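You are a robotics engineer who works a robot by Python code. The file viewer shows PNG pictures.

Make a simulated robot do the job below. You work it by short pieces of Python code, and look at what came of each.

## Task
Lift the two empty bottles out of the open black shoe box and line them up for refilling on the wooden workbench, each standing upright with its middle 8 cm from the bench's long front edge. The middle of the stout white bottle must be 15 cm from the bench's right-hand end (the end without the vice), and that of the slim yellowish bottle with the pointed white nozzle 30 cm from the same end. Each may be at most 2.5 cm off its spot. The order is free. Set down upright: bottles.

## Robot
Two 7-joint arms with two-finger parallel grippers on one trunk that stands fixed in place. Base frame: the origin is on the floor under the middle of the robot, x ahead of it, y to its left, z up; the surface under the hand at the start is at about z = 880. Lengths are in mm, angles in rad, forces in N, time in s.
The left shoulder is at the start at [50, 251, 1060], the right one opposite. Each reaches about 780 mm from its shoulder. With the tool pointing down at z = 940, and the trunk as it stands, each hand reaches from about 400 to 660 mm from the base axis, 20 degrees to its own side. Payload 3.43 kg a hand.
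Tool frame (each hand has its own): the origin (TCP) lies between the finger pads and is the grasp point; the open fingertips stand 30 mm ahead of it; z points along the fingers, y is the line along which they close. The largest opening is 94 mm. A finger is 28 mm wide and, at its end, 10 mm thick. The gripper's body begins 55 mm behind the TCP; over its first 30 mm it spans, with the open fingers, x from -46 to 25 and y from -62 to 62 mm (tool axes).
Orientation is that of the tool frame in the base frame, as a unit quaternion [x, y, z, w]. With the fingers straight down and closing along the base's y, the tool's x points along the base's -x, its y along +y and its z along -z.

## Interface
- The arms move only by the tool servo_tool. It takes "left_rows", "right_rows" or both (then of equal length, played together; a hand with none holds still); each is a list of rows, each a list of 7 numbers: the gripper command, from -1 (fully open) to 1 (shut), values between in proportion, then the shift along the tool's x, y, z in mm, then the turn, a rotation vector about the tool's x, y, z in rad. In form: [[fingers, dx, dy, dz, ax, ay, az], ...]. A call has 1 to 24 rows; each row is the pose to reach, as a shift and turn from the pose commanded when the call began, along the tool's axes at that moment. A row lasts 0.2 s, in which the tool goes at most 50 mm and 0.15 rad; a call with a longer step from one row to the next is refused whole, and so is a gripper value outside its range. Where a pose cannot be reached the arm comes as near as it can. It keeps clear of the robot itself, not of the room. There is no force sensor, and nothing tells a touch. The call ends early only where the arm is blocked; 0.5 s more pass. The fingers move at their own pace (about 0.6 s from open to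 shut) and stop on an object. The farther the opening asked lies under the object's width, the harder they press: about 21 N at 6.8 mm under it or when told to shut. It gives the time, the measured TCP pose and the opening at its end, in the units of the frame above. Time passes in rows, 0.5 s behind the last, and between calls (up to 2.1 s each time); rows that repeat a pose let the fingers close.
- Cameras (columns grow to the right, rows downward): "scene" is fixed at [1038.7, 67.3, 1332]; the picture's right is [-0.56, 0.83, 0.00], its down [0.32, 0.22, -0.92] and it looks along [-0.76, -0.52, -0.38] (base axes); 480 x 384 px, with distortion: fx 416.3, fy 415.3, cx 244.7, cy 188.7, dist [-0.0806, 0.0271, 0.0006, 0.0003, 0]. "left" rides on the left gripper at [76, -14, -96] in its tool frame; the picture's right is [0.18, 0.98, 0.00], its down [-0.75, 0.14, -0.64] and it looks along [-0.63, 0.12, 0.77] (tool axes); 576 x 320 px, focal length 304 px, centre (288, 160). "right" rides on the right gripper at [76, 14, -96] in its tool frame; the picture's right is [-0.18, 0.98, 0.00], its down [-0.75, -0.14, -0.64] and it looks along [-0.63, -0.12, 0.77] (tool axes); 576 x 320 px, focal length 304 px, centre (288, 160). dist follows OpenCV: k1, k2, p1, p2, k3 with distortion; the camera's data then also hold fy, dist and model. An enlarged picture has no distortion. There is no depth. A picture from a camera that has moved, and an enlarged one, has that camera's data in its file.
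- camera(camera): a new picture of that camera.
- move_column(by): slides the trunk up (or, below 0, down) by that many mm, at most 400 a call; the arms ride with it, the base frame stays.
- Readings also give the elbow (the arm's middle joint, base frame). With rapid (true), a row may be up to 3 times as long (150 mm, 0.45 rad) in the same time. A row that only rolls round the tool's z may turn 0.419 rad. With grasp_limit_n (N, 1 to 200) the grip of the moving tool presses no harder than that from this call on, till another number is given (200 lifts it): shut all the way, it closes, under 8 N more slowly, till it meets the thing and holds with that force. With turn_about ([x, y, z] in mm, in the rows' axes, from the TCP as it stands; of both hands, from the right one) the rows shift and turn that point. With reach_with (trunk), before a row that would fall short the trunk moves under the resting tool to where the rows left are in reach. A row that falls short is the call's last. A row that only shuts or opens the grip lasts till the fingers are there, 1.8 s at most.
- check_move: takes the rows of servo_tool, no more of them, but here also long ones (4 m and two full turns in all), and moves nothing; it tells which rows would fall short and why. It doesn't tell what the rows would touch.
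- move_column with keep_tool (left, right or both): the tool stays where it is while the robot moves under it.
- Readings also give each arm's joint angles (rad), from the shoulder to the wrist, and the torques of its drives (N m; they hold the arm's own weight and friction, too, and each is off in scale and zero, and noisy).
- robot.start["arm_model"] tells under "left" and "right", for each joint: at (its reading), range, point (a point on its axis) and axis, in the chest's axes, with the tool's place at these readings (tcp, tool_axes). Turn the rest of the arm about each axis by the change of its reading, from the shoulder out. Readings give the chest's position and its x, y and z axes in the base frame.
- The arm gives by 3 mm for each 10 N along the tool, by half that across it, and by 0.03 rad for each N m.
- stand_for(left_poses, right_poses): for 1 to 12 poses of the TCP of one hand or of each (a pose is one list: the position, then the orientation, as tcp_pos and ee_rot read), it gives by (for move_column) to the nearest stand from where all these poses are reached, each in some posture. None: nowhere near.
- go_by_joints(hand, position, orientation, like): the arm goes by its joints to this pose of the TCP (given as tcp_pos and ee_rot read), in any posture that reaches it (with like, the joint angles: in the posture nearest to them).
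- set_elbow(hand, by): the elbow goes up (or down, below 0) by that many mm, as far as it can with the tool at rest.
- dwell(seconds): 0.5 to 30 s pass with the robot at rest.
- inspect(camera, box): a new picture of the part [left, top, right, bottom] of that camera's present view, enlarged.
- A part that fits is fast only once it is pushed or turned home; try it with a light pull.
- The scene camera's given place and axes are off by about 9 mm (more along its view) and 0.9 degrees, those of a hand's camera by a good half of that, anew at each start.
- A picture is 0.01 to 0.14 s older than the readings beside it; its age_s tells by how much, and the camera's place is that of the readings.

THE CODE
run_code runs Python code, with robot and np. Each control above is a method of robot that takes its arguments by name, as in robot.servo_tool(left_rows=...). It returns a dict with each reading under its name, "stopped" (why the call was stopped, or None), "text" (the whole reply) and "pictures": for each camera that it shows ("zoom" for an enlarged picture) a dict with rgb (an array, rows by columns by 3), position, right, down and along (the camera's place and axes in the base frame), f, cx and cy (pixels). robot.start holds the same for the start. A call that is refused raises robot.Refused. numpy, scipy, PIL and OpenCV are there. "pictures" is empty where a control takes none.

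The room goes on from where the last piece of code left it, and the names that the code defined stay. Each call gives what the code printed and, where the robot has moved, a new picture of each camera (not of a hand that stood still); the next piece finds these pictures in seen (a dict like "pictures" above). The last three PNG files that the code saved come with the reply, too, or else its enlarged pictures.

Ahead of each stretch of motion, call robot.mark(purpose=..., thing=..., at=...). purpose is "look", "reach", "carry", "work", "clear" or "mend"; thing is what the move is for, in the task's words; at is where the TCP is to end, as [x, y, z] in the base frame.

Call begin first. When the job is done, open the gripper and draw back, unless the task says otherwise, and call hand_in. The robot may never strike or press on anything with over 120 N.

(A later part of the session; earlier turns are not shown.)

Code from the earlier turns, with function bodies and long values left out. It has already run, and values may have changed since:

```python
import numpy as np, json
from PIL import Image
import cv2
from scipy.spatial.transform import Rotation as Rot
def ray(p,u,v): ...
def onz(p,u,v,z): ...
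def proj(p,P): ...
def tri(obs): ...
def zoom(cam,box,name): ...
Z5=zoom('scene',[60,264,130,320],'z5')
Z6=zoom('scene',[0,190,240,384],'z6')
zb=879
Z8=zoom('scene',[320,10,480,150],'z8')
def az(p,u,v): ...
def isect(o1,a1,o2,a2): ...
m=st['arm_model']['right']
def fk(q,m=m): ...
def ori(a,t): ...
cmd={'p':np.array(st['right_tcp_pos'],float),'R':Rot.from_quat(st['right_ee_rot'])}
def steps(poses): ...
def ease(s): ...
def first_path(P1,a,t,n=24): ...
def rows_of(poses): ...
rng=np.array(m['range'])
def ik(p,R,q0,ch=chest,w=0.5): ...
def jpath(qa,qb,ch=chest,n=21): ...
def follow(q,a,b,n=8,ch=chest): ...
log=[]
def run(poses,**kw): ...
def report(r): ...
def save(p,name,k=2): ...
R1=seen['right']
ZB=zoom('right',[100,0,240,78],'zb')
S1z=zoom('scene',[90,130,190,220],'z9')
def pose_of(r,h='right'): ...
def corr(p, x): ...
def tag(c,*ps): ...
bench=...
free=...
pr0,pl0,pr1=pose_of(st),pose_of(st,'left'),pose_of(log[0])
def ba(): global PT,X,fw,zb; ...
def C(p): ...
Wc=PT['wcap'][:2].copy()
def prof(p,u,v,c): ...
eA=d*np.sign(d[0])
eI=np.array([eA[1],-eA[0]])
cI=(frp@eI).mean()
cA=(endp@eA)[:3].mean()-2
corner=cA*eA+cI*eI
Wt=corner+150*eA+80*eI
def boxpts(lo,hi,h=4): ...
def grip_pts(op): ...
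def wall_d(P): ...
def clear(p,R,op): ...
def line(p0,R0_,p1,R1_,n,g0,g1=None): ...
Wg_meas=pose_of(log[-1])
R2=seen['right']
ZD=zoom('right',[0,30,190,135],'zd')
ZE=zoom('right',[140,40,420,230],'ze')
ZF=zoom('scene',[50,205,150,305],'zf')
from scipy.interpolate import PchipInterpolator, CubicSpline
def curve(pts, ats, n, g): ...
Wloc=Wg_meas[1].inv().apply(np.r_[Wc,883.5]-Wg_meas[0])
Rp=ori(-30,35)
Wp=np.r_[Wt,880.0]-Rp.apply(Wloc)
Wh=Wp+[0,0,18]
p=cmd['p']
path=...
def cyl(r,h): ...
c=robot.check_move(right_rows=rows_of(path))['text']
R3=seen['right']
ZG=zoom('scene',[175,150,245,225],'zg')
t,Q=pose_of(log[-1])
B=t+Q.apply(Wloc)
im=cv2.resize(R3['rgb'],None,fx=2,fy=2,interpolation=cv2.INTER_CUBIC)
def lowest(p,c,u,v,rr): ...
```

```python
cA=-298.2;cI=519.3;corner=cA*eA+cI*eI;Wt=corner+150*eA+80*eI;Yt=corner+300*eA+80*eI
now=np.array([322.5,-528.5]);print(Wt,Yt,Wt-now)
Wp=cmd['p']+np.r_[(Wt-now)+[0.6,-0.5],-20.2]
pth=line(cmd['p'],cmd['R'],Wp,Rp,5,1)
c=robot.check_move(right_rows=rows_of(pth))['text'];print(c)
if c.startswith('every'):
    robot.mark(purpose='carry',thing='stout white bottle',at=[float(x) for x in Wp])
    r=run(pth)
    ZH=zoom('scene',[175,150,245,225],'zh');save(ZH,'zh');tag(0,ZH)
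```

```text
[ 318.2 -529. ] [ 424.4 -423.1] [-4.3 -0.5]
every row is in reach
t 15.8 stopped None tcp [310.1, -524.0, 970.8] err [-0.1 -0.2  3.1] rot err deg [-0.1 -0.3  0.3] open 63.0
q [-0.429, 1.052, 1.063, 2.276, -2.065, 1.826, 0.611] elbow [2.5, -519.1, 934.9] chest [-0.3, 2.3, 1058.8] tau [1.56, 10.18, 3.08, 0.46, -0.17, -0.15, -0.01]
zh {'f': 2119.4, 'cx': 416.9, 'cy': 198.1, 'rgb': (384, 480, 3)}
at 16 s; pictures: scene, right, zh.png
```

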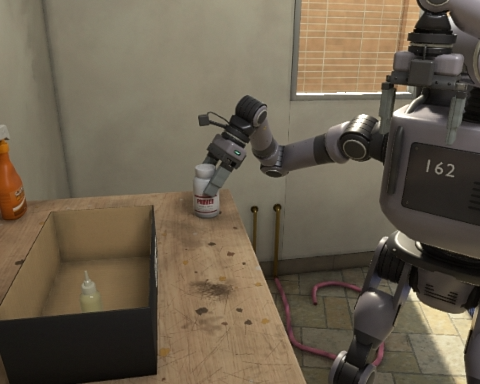

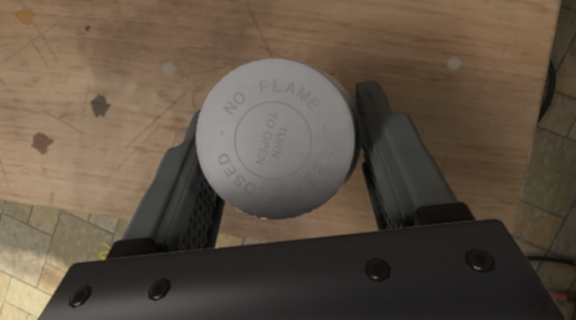

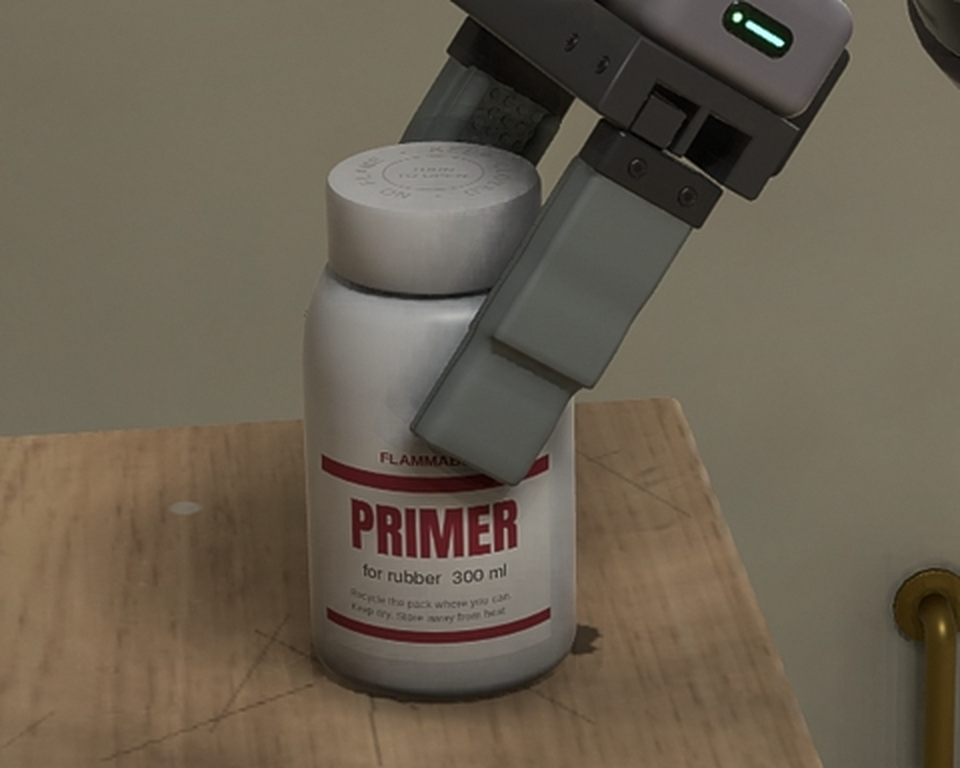

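```python
Wp_meas=pose_of(log[-1])
t,Q=pr1
def in_tool(p,u,v,pose,axis,val):
    o,d=ray(C(p),u,v);o=pose[1].inv().apply(o-pose[0]);d=pose[1].inv().apply(d);return o+d*(val-o[axis])/d[axis]
print('rail corners',in_tool(R1,155/2,522/2,pr1,2,-55),in_tool(R1,1000/2,437/2,pr1,2,-55))
for n,(u,v) in dict(a=(503,222),b=(703,315),c=(750,228),d=(550,128),e=(331,100),lump=(727,290),lump2=(808,143)).items():
    print(n,in_tool(S1z,u/2,v/2,pr1,2,-55),in_tool(S1z,u/2,v/2,pr1,1,-53),in_tool(S1z,u/2,v/2,pr1,1,-17))
for n,(u,v) in dict(l1=(512,413),l2=(628,423),l3=(530,285),l4=(650,287),r1=(418,413),r2=(768,443),p1=(431,335),p2=(785,368)).items():
    print(n,in_tool(Z8,u/2,v/2,pl0,0,-46 if n[0]=='l' else -24))
def grip_pts(op):
    h=op/2;return {'body':np.vstack([boxpts([-23,-55,-75],[23,55,-55],3),boxpts([-25,-57,-105],[25,57,-75],3)]),'lump':boxpts([-46,-18,-95],[-25,18,-55],3),'wrist':boxpts([-36,-36,-225],[36,36,-100],6),
     'fing':np.vstack([boxpts([-14,h,0],[14,h+10,30]),boxpts([-14,-h-10,0],[14,-h,30]),boxpts([-17,h,-55],[17,h+15,0]),boxpts([-17,-h-15,-55],[17,-h,0])])}
Yc=np.array([742.9,-405.2]);sh=np.array([48.8,-250.7])
for z0,name in[(937,'body'),(957.5,'cap')]:
  for a in(-20,-12,-5,2):
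    for t_ in(38,40,42,44,46):
        R=ori(a,t_);p=np.r_[Yc,z0]-R.apply([-12.5,0,29]);w=p-190*R.apply([0,0,1]);dd=np.linalg.norm(w[:2]-sh)
        if 564<dd<583: print(name,a,t_,round(dd,1),round(w[2]),clear(p,R,56))
```

```text
rail corners [ 25.2 -43.1 -55. ] [ 24.5  45.6 -55. ]
a [ 30.7 -64.3 -55. ] [ 25.1 -53.  -54.2] [  7.2 -17.  -51.7]
b [-21.9 -50.8 -55. ] [-20.7 -53.  -55.1] [-41.4 -17.  -52.7]
c [-322.6  472.4  -55. ] [-20.6 -53.  -74.1] [-41.3 -17.  -72.8]
d [-219.1  440.   -55. ] [ 25.8 -53.  -73.5] [  7.9 -17.  -72.2]
e [ 28.3  32.1 -55. ] [ 65.  -53.  -60.1] [ 49.5 -17.  -58. ]
lump [-87.9  59.8 -55. ] [-22.6 -53.  -61.5] [-43.5 -17.  -59.4]
lump2 [-6833.9 11718.3   -55. ] [-22.8 -53.  -93.8] [-43.6 -17.  -93.7]
l1 [-46.  -14.2 -59.8]
l2 [-46.   16.4 -59.9]
l3 [-46.  -14.8 -94. ]
l4 [-46.   15.8 -95.3]
r1 [-24.  -45.9 -54.4]
r2 [-24.   48.7 -54.9]
p1 [-24.  -45.4 -76.7]
p2 [-24.   49.1 -74.8]
body -20 40 581.2 1113 {'body': 8.8, 'lump': 0.0, 'wrist': 24.4, 'fing': 21.6}
body -20 42 575.3 1108 {'body': 5.7, 'lump': 0.0, 'wrist': 20.8, 'fing': 19.6}
body -20 44 569.5 1103 {'body': 2.7, 'lump': 0.0, 'wrist': 17.2, 'fing': 17.7}
body -12 40 579.9 1113 {'body': 7.0, 'lump': 2.9, 'wrist': 24.4, 'fing': 20.2}
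body -12 42 573.8 1108 {'body': 4.3, 'lump': 0.0, 'wrist': 20.8, 'fing': 18.3}
body -12 44 568.0 1103 {'body': 1.2, 'lump': 0.0, 'wrist': 17.2, 'fing': 16.6}
body -5 40 581.3 1113 {'body': 6.5, 'lump': 7.1, 'wrist': 24.4, 'fing': 20.2}
body -5 42 575.3 1108 {'body': 4.0, 'lump': 3.9, 'wrist': 20.8, 'fing': 18.4}
body -5 44 569.5 1103 {'body': 1.1, 'lump': 0.4, 'wrist': 17.2, 'fing': 16.9}
body 2 42 579.3 1108 {'body': 4.8, 'lump': 9.6, 'wrist': 20.8, 'fing': 19.6}
body 2 44 573.7 1103 {'body': 2.0, 'lump': 6.4, 'wrist': 17.2, 'fing': 18.2}
body 2 46 568.2 1098 {'body': 0.3, 'lump': 3.2, 'wrist': 13.4, 'fing': 16.9}
cap -20 40 581.2 1133 {'body': 22.5, 'lump': 11.9, 'wrist': 44.9, 'fing': 30.9}
cap -20 42 575.3 1129 {'body': 19.6, 'lump': 8.9, 'wrist': 41.3, 'fing': 28.2}
cap -20 44 569.5 1124 {'body': 16.8, 'lump': 6.1, 'wrist': 37.7, 'fing': 25.6}
cap -12 40 579.9 1133 {'body': 21.2, 'lump': 14.6, 'wrist': 44.9, 'fing': 29.5}
cap -12 42 573.8 1129 {'body': 18.5, 'lump': 11.8, 'wrist': 41.3, 'fing': 27.1}
cap -12 44 568.0 1124 {'body': 15.7, 'lump': 8.8, 'wrist': 37.7, 'fing': 24.6}
cap -5 40 581.3 1133 {'body': 20.8, 'lump': 18.2, 'wrist': 44.9, 'fing': 29.1}
cap -5 42 575.3 1129 {'body': 18.1, 'lump': 15.4, 'wrist': 41.3, 'fing': 26.9}
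cap -5 44 569.5 1124 {'body': 15.5, 'lump': 12.6, 'wrist': 37.7, 'fing': 24.6}
cap 2 42 579.3 1129 {'body': 18.3, 'lump': 20.3, 'wrist': 41.3, 'fing': 27.5}
cap 2 44 573.7 1124 {'body': 15.7, 'lump': 17.6, 'wrist': 37.7, 'fing': 25.4}
cap 2 46 568.2 1119 {'body': 13.1, 'lump': 14.8, 'wrist': 33.9, 'fing': 23.2}
at 16 s; pictures: none, as the robot has not moved
```

```python
robot.mark(purpose='clear',thing='stout white bottle',at=[float(x) for x in cmd['p']+[0,0,75]])
r=run([(cmd['p'],cmd['R'],-1)])
if r['right_opening']>90:
    r=robot.move_column(by=75);cmd['p']=cmd['p']+[0,0,75];log.append(r);report(r)
```

```text
t 16.6 stopped None tcp [309.9, -523.4, 968.3] err [-0.3  0.4  0.6] rot err deg [-0.1 -0.3  0.3] open 93.9
q [-0.431, 1.049, 1.059, 2.278, -2.07, 1.824, 0.611] elbow [4.8, -519.2, 933.3] chest [-0.1, 2.1, 1058.8] tau [2.95, 10.1, 4.17, 0.91, -0.51, -0.45, -0.07]
t 18.1 stopped None tcp [308.8, -525.0, 1042.2] err [-1.4 -1.2 -0.5] rot err deg [-0.1 -0.3  0.3] open 93.9
q [-0.438, 1.045, 1.063, 2.279, -2.07, 1.819, 0.609] elbow [2.7, -516.5, 1013.2] chest [-0.2, 0.3, 1133.9] tau [3.25, 11.09, 4.63, 1.31, -0.39, -0.39, 0.01]
at 18 s; pictures: scene, right, left
```

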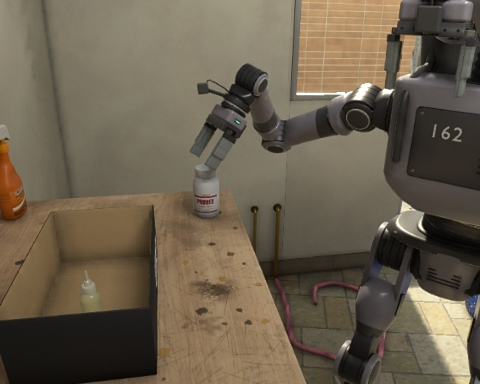

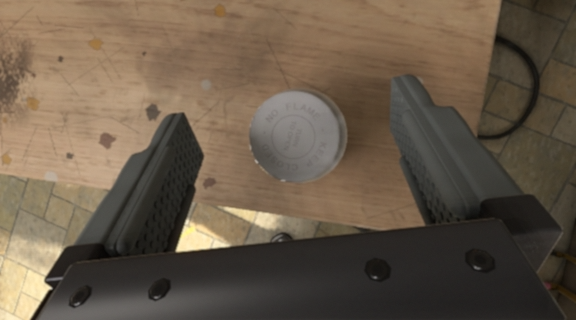

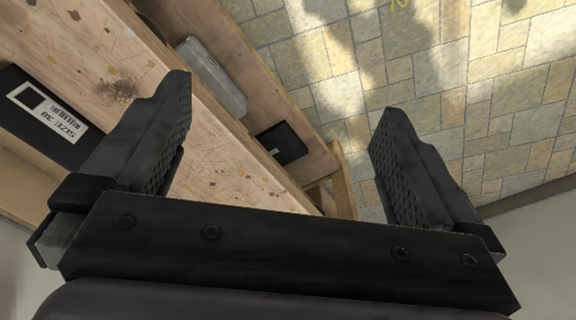

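```python
R4=seen['right'];ZI=zoom('right',[220,70,380,200],'zi');ZJ=zoom('scene',[175,150,245,225],'zj');save(ZI,'zi');save(ZJ,'zj');tag(1,R4,ZI);tag(0,ZJ)
P=onz(C(R4),293,137,1005.1);print('white',P,'from end',P[:2]@eA-cA,'from front',P[:2]@eI-cI)
def grip_pts(op):
    h=op/2;return {'body':np.vstack([boxpts([-24,-48,-75],[25,48,-55],3),boxpts([-26,-50,-105],[26,50,-75],3)]),'lump':boxpts([-46,-17,-95],[-25,17,-58],3),'wrist':boxpts([-38,-38,-225],[38,38,-100],6),
     'fing':np.vstack([boxpts([-14,h,0],[14,h+10,30]),boxpts([-14,-h-10,0],[14,-h,30]),boxpts([-17,h,-68],[17,h+15,0]),boxpts([-17,-h-15,-68],[17,-h,0])])}
chest=np.array(log[-1]['chest position']);S=chest+[50,-251.1,0]
for a in(-6,-3,0):
  for t_ in(40,41,42,43):
    R=ori(a,t_);pg=np.r_[Yc,936.5]-R.apply([-12.3,0,28.7]);w=pg-190*R.apply([0,0,1])
    pre=pg+[-25,2,75]
    seq=[(np.array([450,-470,1075]),ori((a-30)/2,38),-0.5),(np.array([640,-410,1075]),R,-0.3),(pre,R,-0.3),(pg,R,-0.3),(pg+[-5,0,65],R,1),(pg+[-25,0,135],R,1)]
    print(a,t_,pg,round(np.linalg.norm(w-S),1),clear(pg,R,58),robot.check_move(right_rows=rows_of(seq))['text'][:170])
```

```text
zi {'f': 747.1, 'cx': 258.5, 'cy': 221.5, 'rgb': (320, 576, 3)}
zj {'f': 2119.4, 'cx': 416.9, 'cy': 198.1, 'rgb': (384, 480, 3)}
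white [ 318.6 -528.5 1005.1] from end 150.64173724595287 from front 79.90204474982727
-6 40 [ 733.9 -404.3  966.4] 580.4 {'body': 8.9, 'lump': 6.4, 'wrist': 22.3, 'fing': 17.0} right hand would fall short: row 3, 4, 5, 6 (row 3: joint 1, 2 at its end (1 is at the shoulder); short by 13.0 mm and 0.0 rad; another posture of the arm reaches the las
-6 41 [ 733.4 -404.2  966.2] 577.5 {'body': 7.6, 'lump': 4.8, 'wrist': 20.5, 'fing': 15.6} right hand would fall short: row 3, 4, 5, 6 (row 3: joint 1, 2 at its end (1 is at the shoulder); short by 10.0 mm and 0.0 rad; another posture of the arm reaches the las
-6 42 [ 732.9 -404.1  966.1] 574.6 {'body': 6.2, 'lump': 3.3, 'wrist': 18.6, 'fing': 14.1} right hand would fall short: row 3, 4, 5, 6 (row 3: joint 1, 2 at its end (1 is at the shoulder); short by 7.0 mm and 0.0 rad; another posture of the arm reaches the last
-6 43 [ 732.4 -404.1  965.9] 571.8 {'body': 4.6, 'lump': 1.4, 'wrist': 16.8, 'fing': 12.7} right hand would fall short: row 3, 4, 5, 6 (row 3: joint 1, 2 at its end (1 is at the shoulder); short by 5.0 mm and 0.0 rad; another posture of the arm reaches the last
-3 40 [ 733.9 -404.7  966.4] 581.6 {'body': 9.3, 'lump': 8.7, 'wrist': 22.3, 'fing': 17.3} right hand would fall short: row 3, 4, 5, 6 (row 3: joint 1, 2 at its end (1 is at the shoulder); short by 12.0 mm and 0.0 rad; another posture of the arm reaches the las
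-3 41 [ 733.4 -404.7  966.2] 578.7 {'body': 8.0, 'lump': 7.1, 'wrist': 20.5, 'fing': 16.0} right hand would fall short: row 3, 4, 5, 6 (row 3: joint 1, 2 at its end (1 is at the shoulder); short by 9.0 mm and 0.0 rad; another posture of the arm reaches the last
-3 42 [ 732.9 -404.7  966.1] 575.9 {'body': 6.6, 'lump': 5.4, 'wrist': 18.7, 'fing': 14.6} right hand would fall short: row 3, 4, 5, 6 (row 3: joint 1, 2 at its end (1 is at the shoulder); short by 7.0 mm and 0.0 rad; another posture of the arm reaches the last
-3 43 [ 732.3 -404.6  965.9] 573.1 {'body': 5.1, 'lump': 3.9, 'wrist': 16.8, 'fing': 13.2} right hand would fall short: row 3, 4, 5, 6 (row 3: joint 1, 2 at its end (1 is at the shoulder); short by 4.0 mm and 0.0 rad; another posture of the arm reaches the last
0 40 [ 733.9 -405.2  966.4] 583.2 {'body': 9.9, 'lump': 11.1, 'wrist': 22.3, 'fing': 17.9} right hand would fall short: row 3, 4, 5, 6 (row 3: joint 1, 2 at its end (1 is at the shoulder); short by 12.0 mm and 0.0 rad; another posture of the arm reaches the las
0 41 [ 733.4 -405.2  966.2] 580.3 {'body': 8.6, 'lump': 9.5, 'wrist': 20.5, 'fing': 16.6} right hand would fall short: row 3, 4, 5, 6 (row 3: joint 1, 2 at its end (1 is at the shoulder); short by 9.0 mm and 0.0 rad; another posture of the arm reaches the last
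0 42 [ 732.8 -405.2  966.1] 577.6 {'body': 7.2, 'lump': 7.9, 'wrist': 18.6, 'fing': 15.2} right hand would fall short: row 3, 4, 5, 6 (row 3: joint 1, 2 at its end (1 is at the shoulder); short by 6.0 mm and 0.0 rad; another posture of the arm reaches the last
0 43 [ 732.3 -405.2  965.9] 574.8 {'body': 5.8, 'lump': 6.2, 'wrist': 16.8, 'fing': 13.8} right hand would fall short: row 3, 4, 5, 6 (row 3: joint 1, 2 at its end (1 is at the shoulder); short by 3.0 mm and 0.0 rad; another posture of the arm reaches the last
at 18 s; pictures: scene, zi.png, zj.png
```

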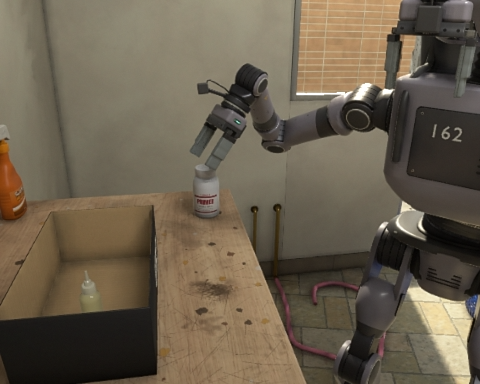

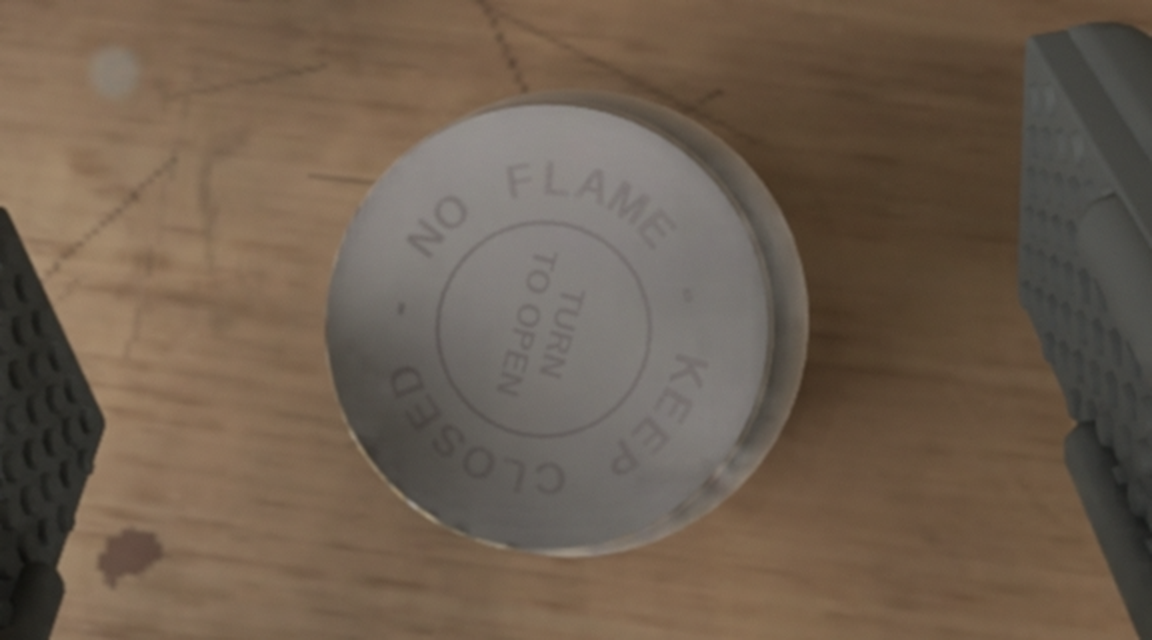

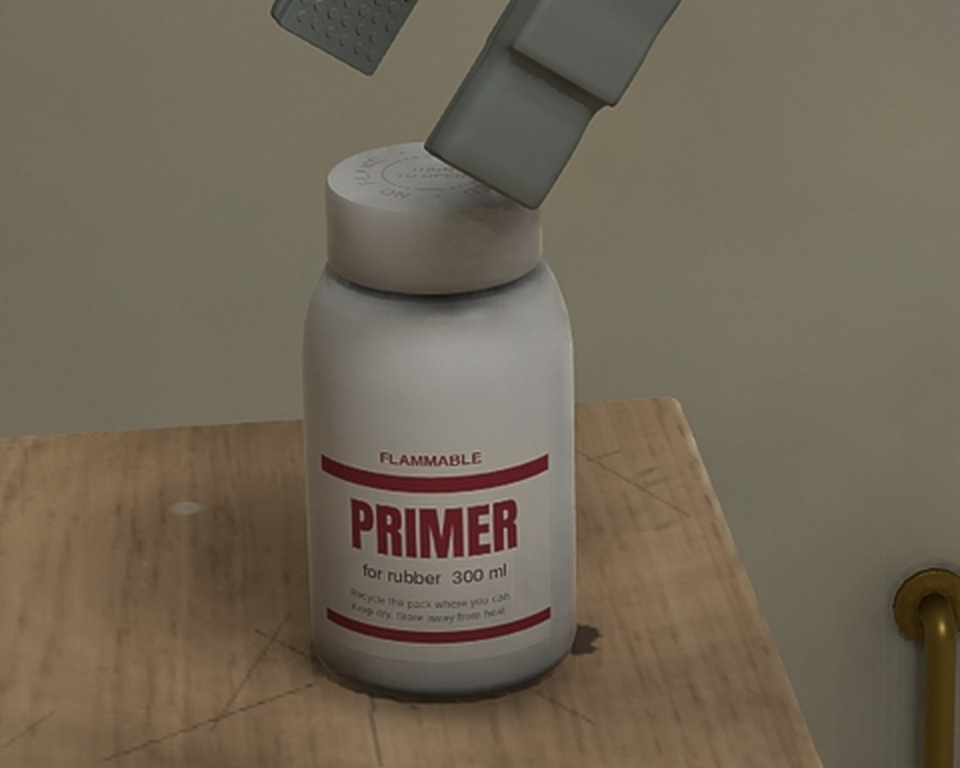

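```python
np.set_printoptions(precision=2,suppress=True)
qa=np.array(log[-1]['right_joint angles']);Ry=ori(-2,41.5);Yg=np.r_[Yc,936.5]-Ry.apply([-12.3,0,28.7]);print(Yg,clear(Yg,Ry,58))
for pre in(np.array([680,-403,1060.]),np.array([690,-403,1100.])):
  for g in([1.2,0.3,0.2,1.0,-2.8,1.7,0.0],[1.3,0.5,-0.4,1.1,-2.6,1.7,0.3],[1.5,0.7,-0.9,1.1,-2.2,1.6,0.4],[1.9,0.7,-1.6,1.1,-1.8,1.4,0.6]):
    qb,e=ik(pre,Ry,np.array(g),chest);T,E_,dev=jpath(qa,qb,chest);print(qb,round(e,1),round(dev),T[:,2].min().round(),E_[-1].round(),T[::4].round(0).tolist())
for via in([[360,-440,1060],[450,-330,1060],[600,-350,1060]],[[330,-450,1050],[380,-330,1020],[560,-330,1040]],[[380,-500,1050],[480,-470,1045],[600,-430,1050]]):
  for tv in(38,55):
    seq=[(np.array(v,float),ori(-15,tv),-0.5) for v in via]+[(np.array([680,-403,1060.]),Ry,-0.3),(Yg,Ry,-0.3)]
    print(via,tv,robot.check_move(right_rows=rows_of(seq))['text'][:140])
```

```text
[ 733.1  -404.86  966.15] {'body': 7.5, 'lump': 7.0, 'wrist': 19.6, 'fing': 15.5}
[ 1.18  0.33 -0.01  1.03 -2.86  1.5  -0.13] 0.0 128 958.0 [ 318. -347. 1045.] [[310.0, -524.0, 1042.0], [351.0, -573.0, 1012.0], [419.0, -583.0, 974.0], [510.0, -549.0, 958.0], [606.0, -482.0, 985.0], [680.0, -403.0, 1060.0]]
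[ 1.22  0.52 -0.38  1.03 -2.54  1.41  0.05] 0.0 100 967.0 [ 302. -392. 1061.] [[310.0, -524.0, 1042.0], [365.0, -550.0, 1007.0], [442.0, -543.0, 976.0], [531.0, -505.0, 968.0], [615.0, -450.0, 996.0], [680.0, -403.0, 1060.0]]
[ 1.37  0.7  -0.87  1.03 -2.18  1.26  0.21] 0.0 80 972.0 [ 286. -430. 1100.] [[310.0, -524.0, 1042.0], [381.0, -522.0, 1002.0], [467.0, -491.0, 976.0], [551.0, -444.0, 974.0], [624.0, -406.0, 1000.0], [680.0, -403.0, 1060.0]]
[ 1.7   0.79 -1.56  1.03 -1.76  1.01  0.32] 0.0 125 966.0 [ 272. -447. 1163.] [[310.0, -524.0, 1042.0], [401.0, -481.0, 993.0], [491.0, -411.0, 970.0], [566.0, -349.0, 968.0], [629.0, -338.0, 989.0], [680.0, -403.0, 1060.0]]
[ 1.32  0.33 -0.05  0.89 -2.86  1.5  -0.14] 0.0 137 967.0 [ 328. -346. 1085.] [[310.0, -524.0, 1042.0], [355.0, -577.0, 1014.0], [429.0, -587.0, 977.0], [527.0, -549.0, 969.0], [623.0, -479.0, 1010.0], [690.0, -403.0, 1100.0]]
[ 1.36  0.48 -0.4   0.89 -2.55  1.43  0.01] 0.0 114 972.0 [ 316. -381. 1096.] [[310.0, -524.0, 1042.0], [367.0, -555.0, 1008.0], [450.0, -548.0, 978.0], [545.0, -506.0, 977.0], [631.0, -448.0, 1018.0], [690.0, -403.0, 1100.0]]
[ 1.49  0.63 -0.87  0.89 -2.18  1.3   0.15] 0.0 100 974.0 [ 300. -413. 1127.] [[310.0, -524.0, 1042.0], [383.0, -527.0, 1001.0], [473.0, -495.0, 976.0], [564.0, -444.0, 981.0], [639.0, -403.0, 1020.0], [690.0, -403.0, 1100.0]]
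[ 1.76  0.71 -1.53  0.89 -1.73  1.08  0.24] 0.0 143 966.0 [ 284. -430. 1179.] [[310.0, -524.0, 1042.0], [400.0, -486.0, 990.0], [495.0, -415.0, 967.0], [575.0, -350.0, 971.0], [641.0, -336.0, 1005.0], [690.0, -403.0, 1100.0]]
[[360, -440, 1060], [450, -330, 1060], [600, -350, 1060]] 38 right hand would fall short: row 5 (row 5: joint 1, 2 at its end (1 is at the shoulder); short by 66.0 mm and 0.0 rad; another posture of th
[[360, -440, 1060], [450, -330, 1060], [600, -350, 1060]] 55 right hand would fall short: row 5 (row 5: joint 1, 2 at its end (1 is at the shoulder); short by 69.0 mm and 0.0 rad; another posture of th
[[330, -450, 1050], [380, -330, 1020], [560, -330, 1040]] 38 right hand would fall short: row 5 (row 5: joint 1, 2 at its end (1 is at the shoulder); short by 68.0 mm and 0.0 rad; another posture of th
[[330, -450, 1050], [380, -330, 1020], [560, -330, 1040]] 55 right hand would fall short: row 1, 2, 3, 5 (row 1: joint 4 at its end (1 is at the shoulder); short by 15.0 mm and 0.087 rad; another postu
[[380, -500, 1050], [480, -470, 1045], [600, -430, 1050]] 38 right hand would fall short: row 5 (row 5: joint 1, 2 at its end (1 is at the shoulder); short by 66.0 mm and 0.0 rad; another posture of th
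[[380, -500, 1050], [480, -470, 1045], [600, -430, 1050]] 55 right hand would fall short: row 5 (row 5: joint 1, 2 at its end (1 is at the shoulder); short by 68.0 mm and 0.0 rad; another posture of th
at 18 s; pictures: scene
```

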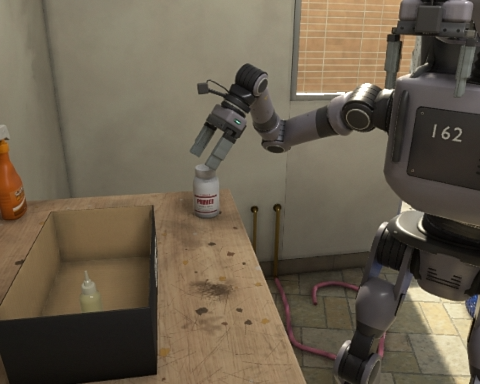

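```python
Wnow=np.array([318.6,-528.5])
G=np.vstack([v[::7] for v in grip_pts(94).values()]+[np.array([[sx*14,sy*y_,30] for sx in(-1,1) for sy in(-1,1) for y_ in(47,57)])])
def white_d(P):
    r_=np.linalg.norm(P[:,:2]-Wnow,axis=1)
    return min(np.hypot(np.maximum(0,r_-25),np.maximum(0,P[:,2]-1005.2)).min(),np.hypot(np.maximum(0,r_-32),np.maximum(0,P[:,2]-980)).min())
def evalj(qb,n=15):
    F=[fk(qa+(qb-qa)*s) for s in np.linspace(0,1,n)];T=np.array([f[0]+chest for f in F])
    PP=[f[0]+chest+G@f[1].T for f in F]
    return T,min(white_d(P) for P in PP),min(wall_d(P) for P in PP)
pre=np.array([690,-403,1050.]);out=[];rs=np.random.RandomState(1)
for i in range(500):
    P=np.array([rs.uniform(430,650),rs.uniform(-470,-370),rs.uniform(1060,1190)]);a=rs.uniform(-22,-2);t_=rs.uniform(41,62)
    g=np.array([1.0,0.7,0,1.6,-2.4,1.7,0.3])+rs.uniform(-0.6,0.6)*np.array([0.2,0.3,-1,0,0.7,-0.2,0.3])
    qb,e=ik(P,ori(a,t_),g,chest)
    if e>1 or qb[0]<0.5 or qb[1]>1.15 or qb[5]>1.85 or qb[4]<-2.7: continue
    T,dw,db=evalj(qb);L=np.linalg.norm(np.diff(T,axis=0),axis=1).sum()+np.linalg.norm(pre-P)
    out.append((L,dw,db,T[:,2].min(),P,a,t_,qb))
print(len(out),white_d(Wp_meas[0]+[0,0,72]+Wp_meas[1].apply(G)))
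for o in sorted([o for o in out if o[1]>18 and o[2]>30 and o[3]>1034],key=lambda o:o[0])[:15]: print([round(float(x)) for x in o[:4]],o[4].round(),round(o[5]),round(o[6]),o[7])
print()
for o in sorted(out,key=lambda o:-o[3])[:8]: print([round(float(x)) for x in o[:4]],o[4].round(),round(o[5]),round(o[6]),o[7])
```

```text
236 22.47097077353881
[447, 20, 116, 1042] [ 456. -469. 1132.] -4 59 [ 0.62  0.67  0.45  2.07 -2.42  1.82  0.01]
[471, 18, 62, 1036] [ 567. -444. 1145.] -5 54 [ 0.97  0.79 -0.12  1.67 -2.43  1.59  0.21]
[476, 22, 88, 1041] [ 505. -456. 1153.] -8 55 [ 0.85  0.65  0.2   1.9  -2.57  1.84  0.09]
[498, 22, 60, 1038] [ 553. -468. 1164.] -17 58 [ 0.96  0.7  -0.02  1.73 -2.7   1.68  0.26]
[515, 19, 69, 1036] [ 547. -439. 1178.] -15 50 [ 1.13  0.73 -0.18  1.68 -2.56  1.83  0.33]

[477, 10, 123, 1042] [ 461. -450. 1164.] -3 48 [ 0.86  1.02  0.05  1.92 -2.11  1.83  0.3 ]
[453, 6, 89, 1042] [ 516. -421. 1139.] -11 60 [ 0.85  1.15 -0.32  2.01 -2.34  1.4   0.67]
[479, 7, 106, 1042] [ 493. -411. 1158.] -5 57 [ 0.82  0.94 -0.04  2.02 -2.29  1.67  0.43]
[507, 4, 104, 1042] [ 501. -383. 1170.] -11 59 [ 1.07  1.07 -0.43  2.06 -2.33  1.61  0.74]
[488, 14, 108, 1042] [ 496. -456. 1177.] -11 61 [ 0.8   0.92  0.06  1.97 -2.41  1.65  0.37]
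[504, 7, 125, 1042] [ 471. -408. 1178.] -2 56 [ 0.87  0.99 -0.02  2.05 -2.18  1.73  0.42]
[497, 12, 134, 1042] [ 446. -442. 1180.] -7 54 [ 0.79  1.1   0.08  2.05 -2.11  1.75  0.45]
[447, 20, 116, 1042] [ 456. -469. 1132.] -4 59 [ 0.62  0.67  0.45  2.07 -2.42  1.82  0.01]
at 18 s; pictures: none, as the robot has not moved
```

```python
import time
rs=np.random.RandomState(2);t0=time.time();ok=[]
for i in range(70):
    v1=np.array([rs.uniform(350,400),rs.uniform(-540,-470),rs.uniform(1045,1090)]);v2=np.array([rs.uniform(450,560),rs.uniform(-500,-330),rs.uniform(1030,1130)])
    a1,a2=rs.uniform(-45,5),rs.uniform(-45,25);t1,t2=rs.uniform(35,60),rs.uniform(40,75)
    seq=[(v1,ori(a1,t1),-0.5),(v2,ori(a2,t2),-0.5),(np.array([680,-403,1060.]),Ry,-0.3),(Yg,Ry,-0.3)]
    tx=robot.check_move(right_rows=rows_of(seq))['text']
    if 'joint 1' not in tx: print(v1.round(),round(a1),round(t1),v2.round(),round(a2),round(t2),tx[:150]);ok.append(seq)
    if time.time()-t0>50: break
print(i,len(ok))
```

```text
[ 398. -505. 1085.] -23 48 [ 488. -404. 1073.] 9 73 every row is in reach
[ 366. -537. 1078.] -13 39 [ 522. -464. 1072.] 1 71 every row is in reach
[ 377. -491. 1056.] -44 42 [ 471. -481. 1057.] -1 47 every row is in reach
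[ 375. -503. 1047.] -6 48 [ 468. -423. 1101.] 9 73 every row is in reach
[ 397. -533. 1075.] 1 58 [ 481. -466. 1069.] -5 65 every row is in reach
[ 375. -505. 1055.] -1 56 [ 451. -429. 1086.] 2 72 every row is in reach
[ 386. -486. 1060.] 2 45 [ 475. -394. 1071.] 0 70 every row is in reach
[ 382. -534. 1077.] -1 51 [ 461. -470. 1101.] 24 57 every row is in reach
[ 366. -525. 1058.] -29 45 [ 463. -383. 1094.] 17 61 every row is in reach
[ 362. -505. 1076.] -43 46 [ 487. -448. 1108.] 10 62 every row is in reach
[ 361. -501. 1069.] -6 48 [ 504. -449. 1081.] 12 68 every row is in reach
[ 352. -529. 1079.] -26 45 [ 492. -446. 1087.] 19 69 every row is in reach
[ 372. -487. 1074.] -15 50 [ 470. -402. 1095.] -7 65 every row is in reach
[ 359. -479. 1059.] -33 43 [ 481. -474. 1074.] -20 62 every row is in reach
[ 395. -493. 1090.] -8 40 [ 501. -481. 1042.] -4 59 every row is in reach
69 15
at 18 s; pictures: scene
```

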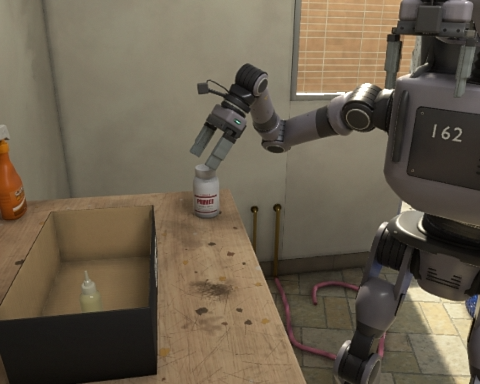

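```python
Ypre=Yg+np.array([-32,1,75])
def mk(tm):
    return curve([cmd['p'],[375,-503,1063],[475,-466,1073],[600,-422,1073],Ypre],[(-30,35),(-19,35+(tm-35)*0.55),(-6,tm),(-2,41.5+(tm-41.5)*0.55),(-2,41.5)],20,lambda s:-1+0.72*min(1,max(0,(s-0.3)/0.6)))
for tm in(48,52,56,60,64,68):
    pth=mk(tm);q=qa.copy();ez=[];fd=[];ed=[]
    for p,R,g in pth:
        q,e=ik(p,R,q,chest);pts=fk(q)[2]+chest;seg=np.array([pts[3]+(pts[5]-pts[3])*s for s in np.linspace(0,1,15)])
        fd.append(min(white_d(seg),wall_d(seg)));ed.append(np.hypot(max(0,cI-pts[3][:2]@eI),max(0,pts[3][2]-881)))
    print(tm,np.round(steps(pth),3),robot.check_move(right_rows=rows_of(pth+[(Yg,Ry,-0.28),(Yg+[-5,0,65],Ry,1),(Yg+[-25,0,135],Ry,1)]))['text'][:80],'| hand-white',round(min(white_d(p+R.apply(G)) for p,R,g in pth)),'hand-box',round(min(wall_d(p+R.apply(G)) for p,R,g in pth)),'forearm axis',round(min(fd)),'elbow-bench',round(min(ed)),q)
```

```text
48 [31.66  0.08] right hand would fall short: row 21, 22, 23 (row 21: joint 1, 2 at its end (1 is | hand-white 17 hand-box 28 forearm axis 181 elbow-bench 198 [-1.15  2.56  0.73  0.87 -1.02  0.67  0.17]
52 [31.66  0.08] right hand would fall short: row 21, 22, 23 (row 21: joint 1, 2 at its end (1 is | hand-white 17 hand-box 28 forearm axis 174 elbow-bench 197 [-1.15  2.56  0.73  0.87 -1.02  0.67  0.17]
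56 [31.66  0.09] right hand would fall short: row 21, 22, 23 (row 21: joint 1, 2 at its end (1 is | hand-white 17 hand-box 29 forearm axis 166 elbow-bench 196 [-1.15  2.56  0.73  0.87 -1.02  0.67  0.17]
60 [31.66  0.1 ] right hand would fall short: row 21, 22, 23 (row 21: joint 1, 2 at its end (1 is | hand-white 17 hand-box 29 forearm axis 156 elbow-bench 194 [-1.15  2.56  0.73  0.87 -1.02  0.67  0.17]
64 [31.66  0.1 ] right hand would fall short: row 21, 22, 23 (row 21: joint 1, 2 at its end (1 is | hand-white 17 hand-box 29 forearm axis 146 elbow-bench 190 [-1.15  2.56  0.73  0.87 -1.02  0.67  0.17]
68 [31.66  0.11] every row is in reach | hand-white 17 hand-box 29 forearm axis 80 elbow-bench 146 [ 1.29  0.53 -0.56  0.87 -2.42  1.27  0.06]
at 18 s; pictures: scene
```

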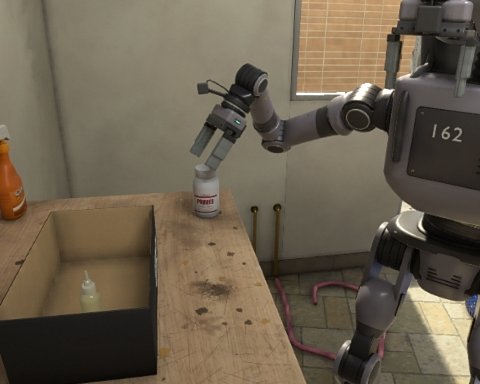

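```python
def jac(q):
    P=np.array(m['point'],float);A=np.array(m['axis'],float);A/=np.linalg.norm(A,axis=1)[:,None]
    R=np.eye(3);t=np.zeros(3);ax=[];pt=[]
    for i in range(7):
        ax.append(R@A[i]);pt.append(R@P[i]+t);Ri=cv2.Rodrigues(A[i]*(q[i]-m['at'][i]))[0];t=t+R@(P[i]-Ri@P[i]);R=R@Ri
    p=R@np.array(m['tcp'])+t;ax=np.array(ax);pt=np.array(pt)
    return p,R@np.array(m['tool_axes']).T,np.vstack([np.cross(ax,p-pt).T,200*ax.T]),pt
def track(q,pth):
    Q=[];PT_=[]
    for p,R,g in pth:
        M=R.as_matrix()
        for it in range(3):
            a,B_,J,pt=jac(q);e=np.r_[p-chest-a,200*cv2.Rodrigues(M@B_.T)[0].ravel()]
            q=np.clip(q+J.T@np.linalg.solve(J@J.T+25*np.eye(6),e),rng[:,0],rng[:,1])
        Q.append(q);PT_.append(pt+chest)
    return np.array(Q),np.array(PT_)
def mk(x):
    return curve([cmd['p'],x[0:3],x[3:6],[610,x[6],1070],Ypre],[(-30,35),x[7:9],x[9:11],(x[11],x[12]),(-2,41.5)],20,lambda s:-1+0.72*min(1,max(0,(s-0.3)/0.6)))
lo=np.array([360,-535,1056,450,-510,1056,-460,-40,35,-25,38,-10,41.5]);hi=np.array([410,-490,1075,530,-430,1085,-410,-10,52,8,62,4,56])
def cost(x):
    pth=mk(x);Q,PP=track(qa,pth)
    rot=sum((a[1].inv()*b[1]).magnitude() for a,b in zip(pth[:-1],pth[1:]));L=sum(np.linalg.norm(a[0]-b[0]) for a,b in zip(pth[:-1],pth[1:]))
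    return 8*max(0,Q[:,1].max()-1.22)+rot+L/150+3*max(0,np.abs(np.diff(Q,axis=0)).max()-0.3),Q[:,1].max(),rot,L
rs=np.random.RandomState(3);mu=(lo+hi)/2;sd=(hi-lo)/3;t0=time.time()
for gen in range(14):
    Xs=np.clip(mu+sd*rs.randn(40,13),lo,hi);cs=np.array([cost(x) for x in Xs]);o=np.argsort(cs[:,0])[:8];mu=Xs[o].mean(0);sd=0.6*sd+0.5*Xs[o].std(0)
    if time.time()-t0>50:break
print(gen,mu,cost(mu));pth=mk(mu);Q,PP=track(qa,pth);print(Q[::2])
print(np.round(steps(pth),3),robot.check_move(right_rows=rows_of(pth+[(Yg,Ry,-0.28),(Yg+[-5,0,65],Ry,1),(Yg+[-25,0,135],Ry,1)]))['text'][:80])
segs=[np.array([p[3]+(p[5]-p[3])*s for s in np.linspace(0,1,15)]) for p in PP]
print('hand-white',min(white_d(p+R.apply(G)) for p,R,g in pth),'hand-box',min(wall_d(p+R.apply(G)) for p,R,g in pth),'forearm-white',min(white_d(s) for s in segs),'elbows',PP[::2,3].round())
```

```text
13 [ 388.22 -495.38 1061.36  467.29 -467.02 1071.74 -423.13  -28.6    35.42
  -17.75   38.49   -9.41   41.96] (np.float64(13.605355777641021), np.float64(2.5114948046295242), 0.5112200492249546, np.float64(414.32659370698093))
[[-0.43  1.06  1.05  2.27 -2.07  1.82  0.63]
 [-0.41  1.15  0.98  2.24 -2.05  1.78  0.7 ]
 [-0.38  1.32  0.85  2.17 -2.02  1.68  0.81]
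 [-0.38  1.54  0.71  2.06 -1.94  1.47  0.88]
 [-0.47  1.77  0.64  1.92 -1.83  1.18  0.84]
 [-0.64  2.    0.66  1.74 -1.75  0.96  0.84]
 [-0.81  2.18  0.72  1.53 -1.63  0.82  0.76]
 [-0.97  2.32  0.8   1.28 -1.48  0.76  0.58]
 [-1.12  2.43  0.88  1.05 -1.34  0.73  0.38]
 [-1.15  2.5   0.92  0.9  -1.24  0.73  0.24]]
[31.44  0.09] right hand would fall short: row 21, 22, 23 (row 21: joint 1, 2 at its end (1 is
hand-white 12.752287243532574 hand-box 29.32131134233324 forearm-white 193.16708716712043 elbows [[   4. -519. 1012.]
 [  18. -529. 1032.]
 [  40. -543. 1073.]
 [  65. -549. 1132.]
 [  96. -540. 1189.]
 [ 143. -516. 1233.]
 [ 192. -486. 1249.]
 [ 234. -458. 1243.]
 [ 267. -434. 1225.]
 [ 280. -418. 1223.]]
at 18 s; pictures: scene
```

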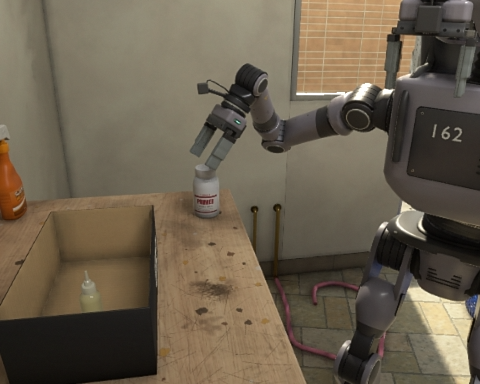

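```python
lo=np.array([355,-545,1054,440,-530,1050,-470,-45,35,-25,38,-10,41.5]);hi=np.array([410,-480,1080,530,-400,1095,-400,0,62,15,74,8,62])
def cost(x):
    pth=mk(x);Q,PP=track(qa,pth)
    rot=sum((a[1].inv()*b[1]).magnitude() for a,b in zip(pth[:-1],pth[1:]));L=sum(np.linalg.norm(a[0]-b[0]) for a,b in zip(pth[:-1],pth[1:]))
    dw=min(white_d(p+R.apply(G)) for p,R,g in pth[:9]);db=min(wall_d(p+R.apply(G)) for p,R,g in pth[8:17:2])
    return 8*max(0,Q[:,1].max()-1.25)+rot+L/150+3*max(0,np.abs(np.diff(Q,axis=0)).max()-0.33)+0.2*max(0,18-dw)+0.1*max(0,32-db)+5*max(0,Q[:,5].max()-1.85),Q[:,1].max(),rot,L,dw,db
rs=np.random.RandomState(4);mu=np.array([378,-510,1062,475,-475,1068,-430,-22,52,-2,68,-2,54.]);sd=(hi-lo)/5;t0=time.time()
for gen in range(16):
    Xs=np.clip(mu+sd*rs.randn(36,13),lo,hi);cs=np.array([cost(x) for x in Xs]);o=np.argsort(cs[:,0])[:7];mu=Xs[o].mean(0);sd=0.6*sd+0.5*Xs[o].std(0)
    if time.time()-t0>60:break
print(gen,mu,np.round(cost(mu),2));pth=mk(mu);Q,PP=track(qa,pth);print(Q[::2])
print(np.round(steps(pth),3),robot.check_move(right_rows=rows_of(pth+[(Yg,Ry,-0.28),(Yg+[-5,0,65],Ry,1),(Yg+[-25,0,135],Ry,1)]))['text'][:80])
segs=[np.array([p[3]+(p[5]-p[3])*s for s in np.linspace(0,1,15)]) for p in PP]
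print('hand-white',min(white_d(p+R.apply(G)) for p,R,g in pth),'hand-box',min(wall_d(p+R.apply(G)) for p,R,g in pth),'forearm-white',min(white_d(s) for s in segs),'elbows',PP[::2,3].round())
```

```text
15 [ 356.16 -519.56 1055.05  516.91 -480.49 1056.87 -441.51  -11.21   60.82
   -9.06   63.59   -7.17   59.4 ] [  3.76   1.24   0.98 416.1   19.92  34.93]
[[-0.44  1.03  1.06  2.29 -2.08  1.79  0.59]
 [-0.42  0.86  1.08  2.33 -2.13  1.5   0.31]
 [-0.37  0.84  0.97  2.27 -2.15  1.27  0.2 ]
 [-0.26  0.97  0.74  2.17 -2.25  1.16  0.32]
 [-0.06  1.15  0.39  2.04 -2.34  1.03  0.5 ]
 [ 0.47  1.22 -0.2   1.88 -2.38  0.97  0.61]
 [ 0.81  0.99 -0.4   1.67 -2.42  1.12  0.46]
 [ 1.02  0.82 -0.5   1.43 -2.42  1.19  0.34]
 [ 1.18  0.67 -0.58  1.14 -2.39  1.24  0.2 ]
 [ 1.29  0.57 -0.62  0.9  -2.37  1.25  0.09]]
[31.19  0.2 ] every row is in reach
hand-white 19.924333882081473 hand-box 32.04562489895683 forearm-white 79.86067743955523 elbows [[   0. -515. 1005.]
 [ -16. -488.  965.]
 [  -7. -483.  955.]
 [  23. -503.  977.]
 [  62. -525. 1018.]
 [ 115. -529. 1048.]
 [ 186. -495. 1030.]
 [ 239. -461. 1038.]
 [ 279. -427. 1059.]
 [ 302. -401. 1079.]]
at 18 s; pictures: scene
```

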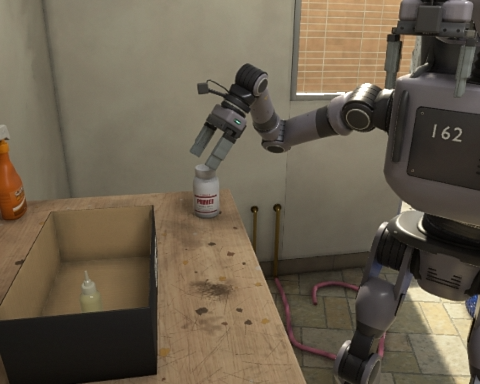

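```python
def curve2(pts,ats,n,g,k=4.5):
    pts=np.array(pts,float);ats=np.array(ats,float);V=np.c_[pts,ats*k]
    s=np.r_[0,np.cumsum(np.linalg.norm(np.diff(V,axis=0),axis=1))];s/=s[-1];f=PchipInterpolator(s,V)
    out=[]
    for i in range(1,n+1):
        e=ease(i/n);v=f(e);out.append((v[:3],ori(*(v[3:]/k)),g(e) if callable(g) else g))
    return out
def mk2(dz=0,dt=0):
    return curve2([cmd['p'],[360,-518,1058+dz*0.5],[500,-482,1066+dz],[610,-440,1072+dz*0.7],Ypre],[(-30,35),(-15,56+dt),(-8,66+dt),(-5,57+dt*0.5),(-2,41.5)],24,lambda s:-1+0.72*min(1,max(0,(s-0.35)/0.55)))
for dz,dt in[(0,0),(10,0),(10,3),(0,-4),(20,4)]:
    pth=mk2(dz,dt);Q,PP=track(qa,pth)
    worst=[];nom=[]
    for p in PP:
        S_,E0,W_=p[1],p[3],p[5];ax=(W_-S_)/np.linalg.norm(W_-S_)
        ds=[]
        for an in np.radians(np.arange(-30,31,10)):
            E1=S_+Rot.from_rotvec(ax*an).apply(E0-S_);ds.append(white_d(np.array([E1+(W_-E1)*s for s in np.linspace(0,1,12)])))
        worst.append(min(ds));nom.append(ds[3])
    print(dz,dt,np.round(steps(pth),3),'q2max',Q[:,1].max().round(2),robot.check_move(right_rows=rows_of(pth+[(Yg,Ry,-0.28)]))['text'][:60],'hand-white',round(min(white_d(p+R.apply(G)) for p,R,g in pth)),'hand-box',round(min(wall_d(p+R.apply(G)) for p,R,g in pth)),'arm-white',round(min(nom)),round(min(worst)))
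ZK=zoom('scene',[220,55,340,165],'zk');save(ZK,'zk');tag(0,ZK)
e=np.array(log[-1]['right_elbow']);print(proj(C(ZK),e)*2,'px per mm',2*ZK['f']/((e-ZK['position'])@ZK['along']))
```

```text
Traceback (most recent call last):
  File "code33", line 20, in <module>
    print(dz,dt,np.round(steps(pth),3),'q2max',Q[:,1].max().round(2),robot.check_move(right_rows=rows_of(pth+[(Yg,Ry,-0.28)]))['text'][:60],'hand-white',round(min(white_d(p+R.apply(G)) for p,R,g in pth)),'hand-box',round(min(wall_d(p+R.apply(G)) for p,R,g in pth)),'arm-white',round(min(nom)),round(min(worst)))
                                                                     ~~~~~~~~~~~~~~~~^^^^^^^^^^^^^^^^^^^^^^^^^^^^^^^^^^^^^^^^^
Refused: the rows must be a list of 1 to 24 entries
at 18 s; pictures: none, as the robot has not moved
```

```python
def mk2(dz=0,dt=0):
    return curve2([cmd['p'],[360,-518,1058+dz*0.5],[500,-482,1066+dz],[610,-440,1072+dz*0.7],Ypre],[(-30,35),(-15,56+dt),(-8,66+dt),(-5,57+dt*0.5),(-2,41.5)],23,lambda s:-1+0.72*min(1,max(0,(s-0.35)/0.55)))
for dz,dt in[(0,0),(10,0),(10,3),(0,-4),(20,4)]:
    pth=mk2(dz,dt);Q,PP=track(qa,pth)
    worst=[];nom=[]
    for p in PP:
        S_,E0,W_=p[1],p[3],p[5];ax=(W_-S_)/np.linalg.norm(W_-S_)
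        ds=[]
        for an in np.radians(np.arange(-30,31,10)):
            E1=S_+Rot.from_rotvec(ax*an).apply(E0-S_);ds.append(white_d(np.array([E1+(W_-E1)*s for s in np.linspace(0,1,12)])))
        worst.append(min(ds));nom.append(ds[3])
    print(dz,dt,np.round(steps(pth),3).tolist(),'q2max',Q[:,1].max().round(2),robot.check_move(right_rows=rows_of(pth+[(Yg,Ry,-0.28)]))['text'][:60],'hand-white',round(min(white_d(p+R.apply(G)) for p,R,g in pth)),'hand-box',round(min(wall_d(p+R.apply(G)) for p,R,g in pth)),'arm-white',round(min(nom)),round(min(worst)))
ZK=zoom('scene',[220,55,340,165],'zk');save(ZK,'zk');tag(0,ZK)
e=np.array(log[-1]['right_elbow']);print(proj(C(ZK),e)*2,'px per mm',2*ZK['f']/((e-ZK['position'])@ZK['along']))
```

```text
0 0 [36.539, 0.085] q2max 1.31 every row is in reach hand-white 21 hand-box 32 arm-white 83 75
10 0 [36.721, 0.085] q2max 1.32 every row is in reach hand-white 22 hand-box 32 arm-white 84 76
10 3 [38.146, 0.091] q2max 1.28 every row is in reach hand-white 22 hand-box 32 arm-white 84 76
0 -4 [34.753, 0.078] q2max 2.57 every row is in reach hand-white 21 hand-box 32 arm-white 138 105
20 4 [38.858, 0.093] q2max 1.31 every row is in reach hand-white 23 hand-box 32 arm-white 86 76
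zk {'f': 1428.5, 'cx': 117.2, 'cy': 465.6, 'rgb': (384, 480, 3)}
[459.41 556.51] px per mm 2.3481483605009523
at 18 s; pictures: scene, zk.png
```

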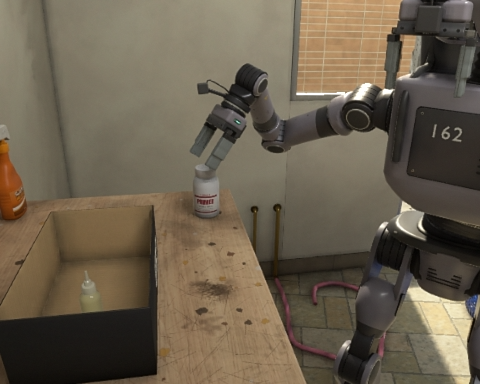

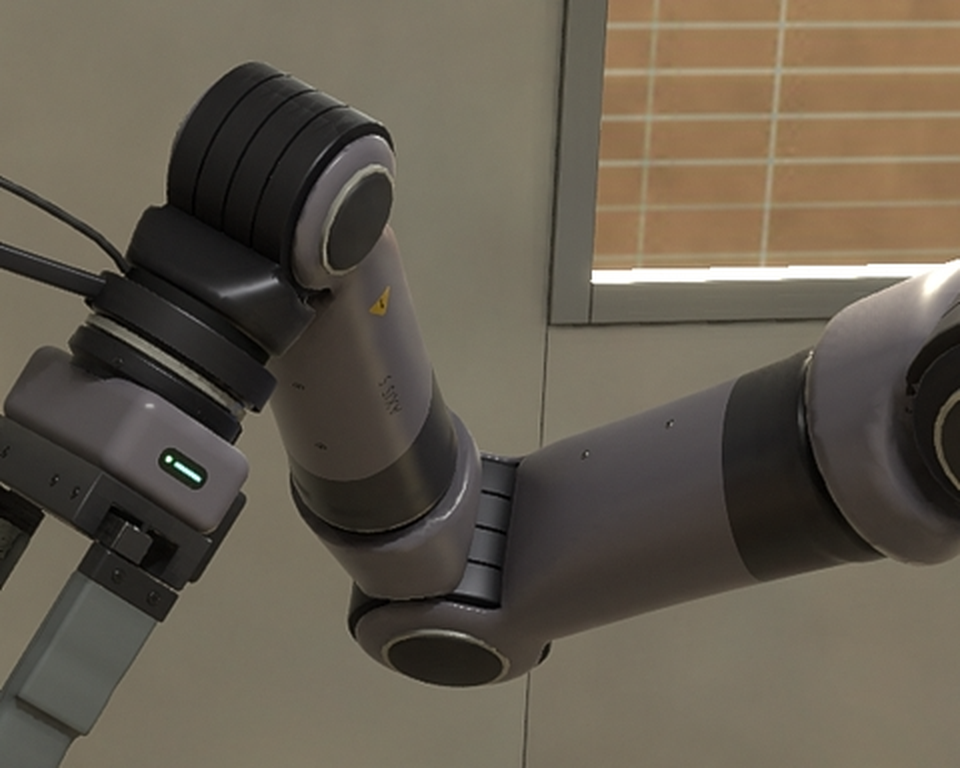

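```python
pth=curve2([cmd['p'],[360,-518,1063],[500,-474,1076],[610,-424,1079],Ypre],[(-30,35),(-15,59),(-8,69),(-5,58),(-2,41.5)],23,lambda s:-1+0.72*min(1,max(0,(s-0.35)/0.55)))
Q,PP=track(qa,pth);c=robot.check_move(right_rows=rows_of(pth+[(Yg,Ry,-0.28)]))['text']
print(c,Q[:,1].max(),steps(pth),min(white_d(p+R.apply(G)) for p,R,g in pth),min(white_d(np.array([p[3]+(p[5]-p[3])*s for s in np.linspace(0,1,12)])) for p in PP))
if c.startswith('every') and Q[:,1].max()<1.35:
    robot.mark(purpose='reach',thing='slim yellowish bottle',at=[float(x) for x in Yg])
    r=run(pth)
```

```text
every row is in reach 1.268690157290302 (np.float64(38.36478474179299), 0.09134472990547006) 21.92745183579718 84.25280850460568
t 22.9 stopped None tcp [700.1, -404.6, 1041.9] err [-1.   -0.74  0.75] rot err deg [0.22 0.02 0.12] open 59.9
q [1.299, 0.543, -0.593, 0.867, -2.393, 1.26, 0.065] elbow [304.8, -396.2, 1079.5] chest [-0.2, 1.0, 1134.7] tau [16.8, 3.27, 3.16, 4.4, -0.18, -0.72, -0.1]
at 23 s; pictures: scene, right
```

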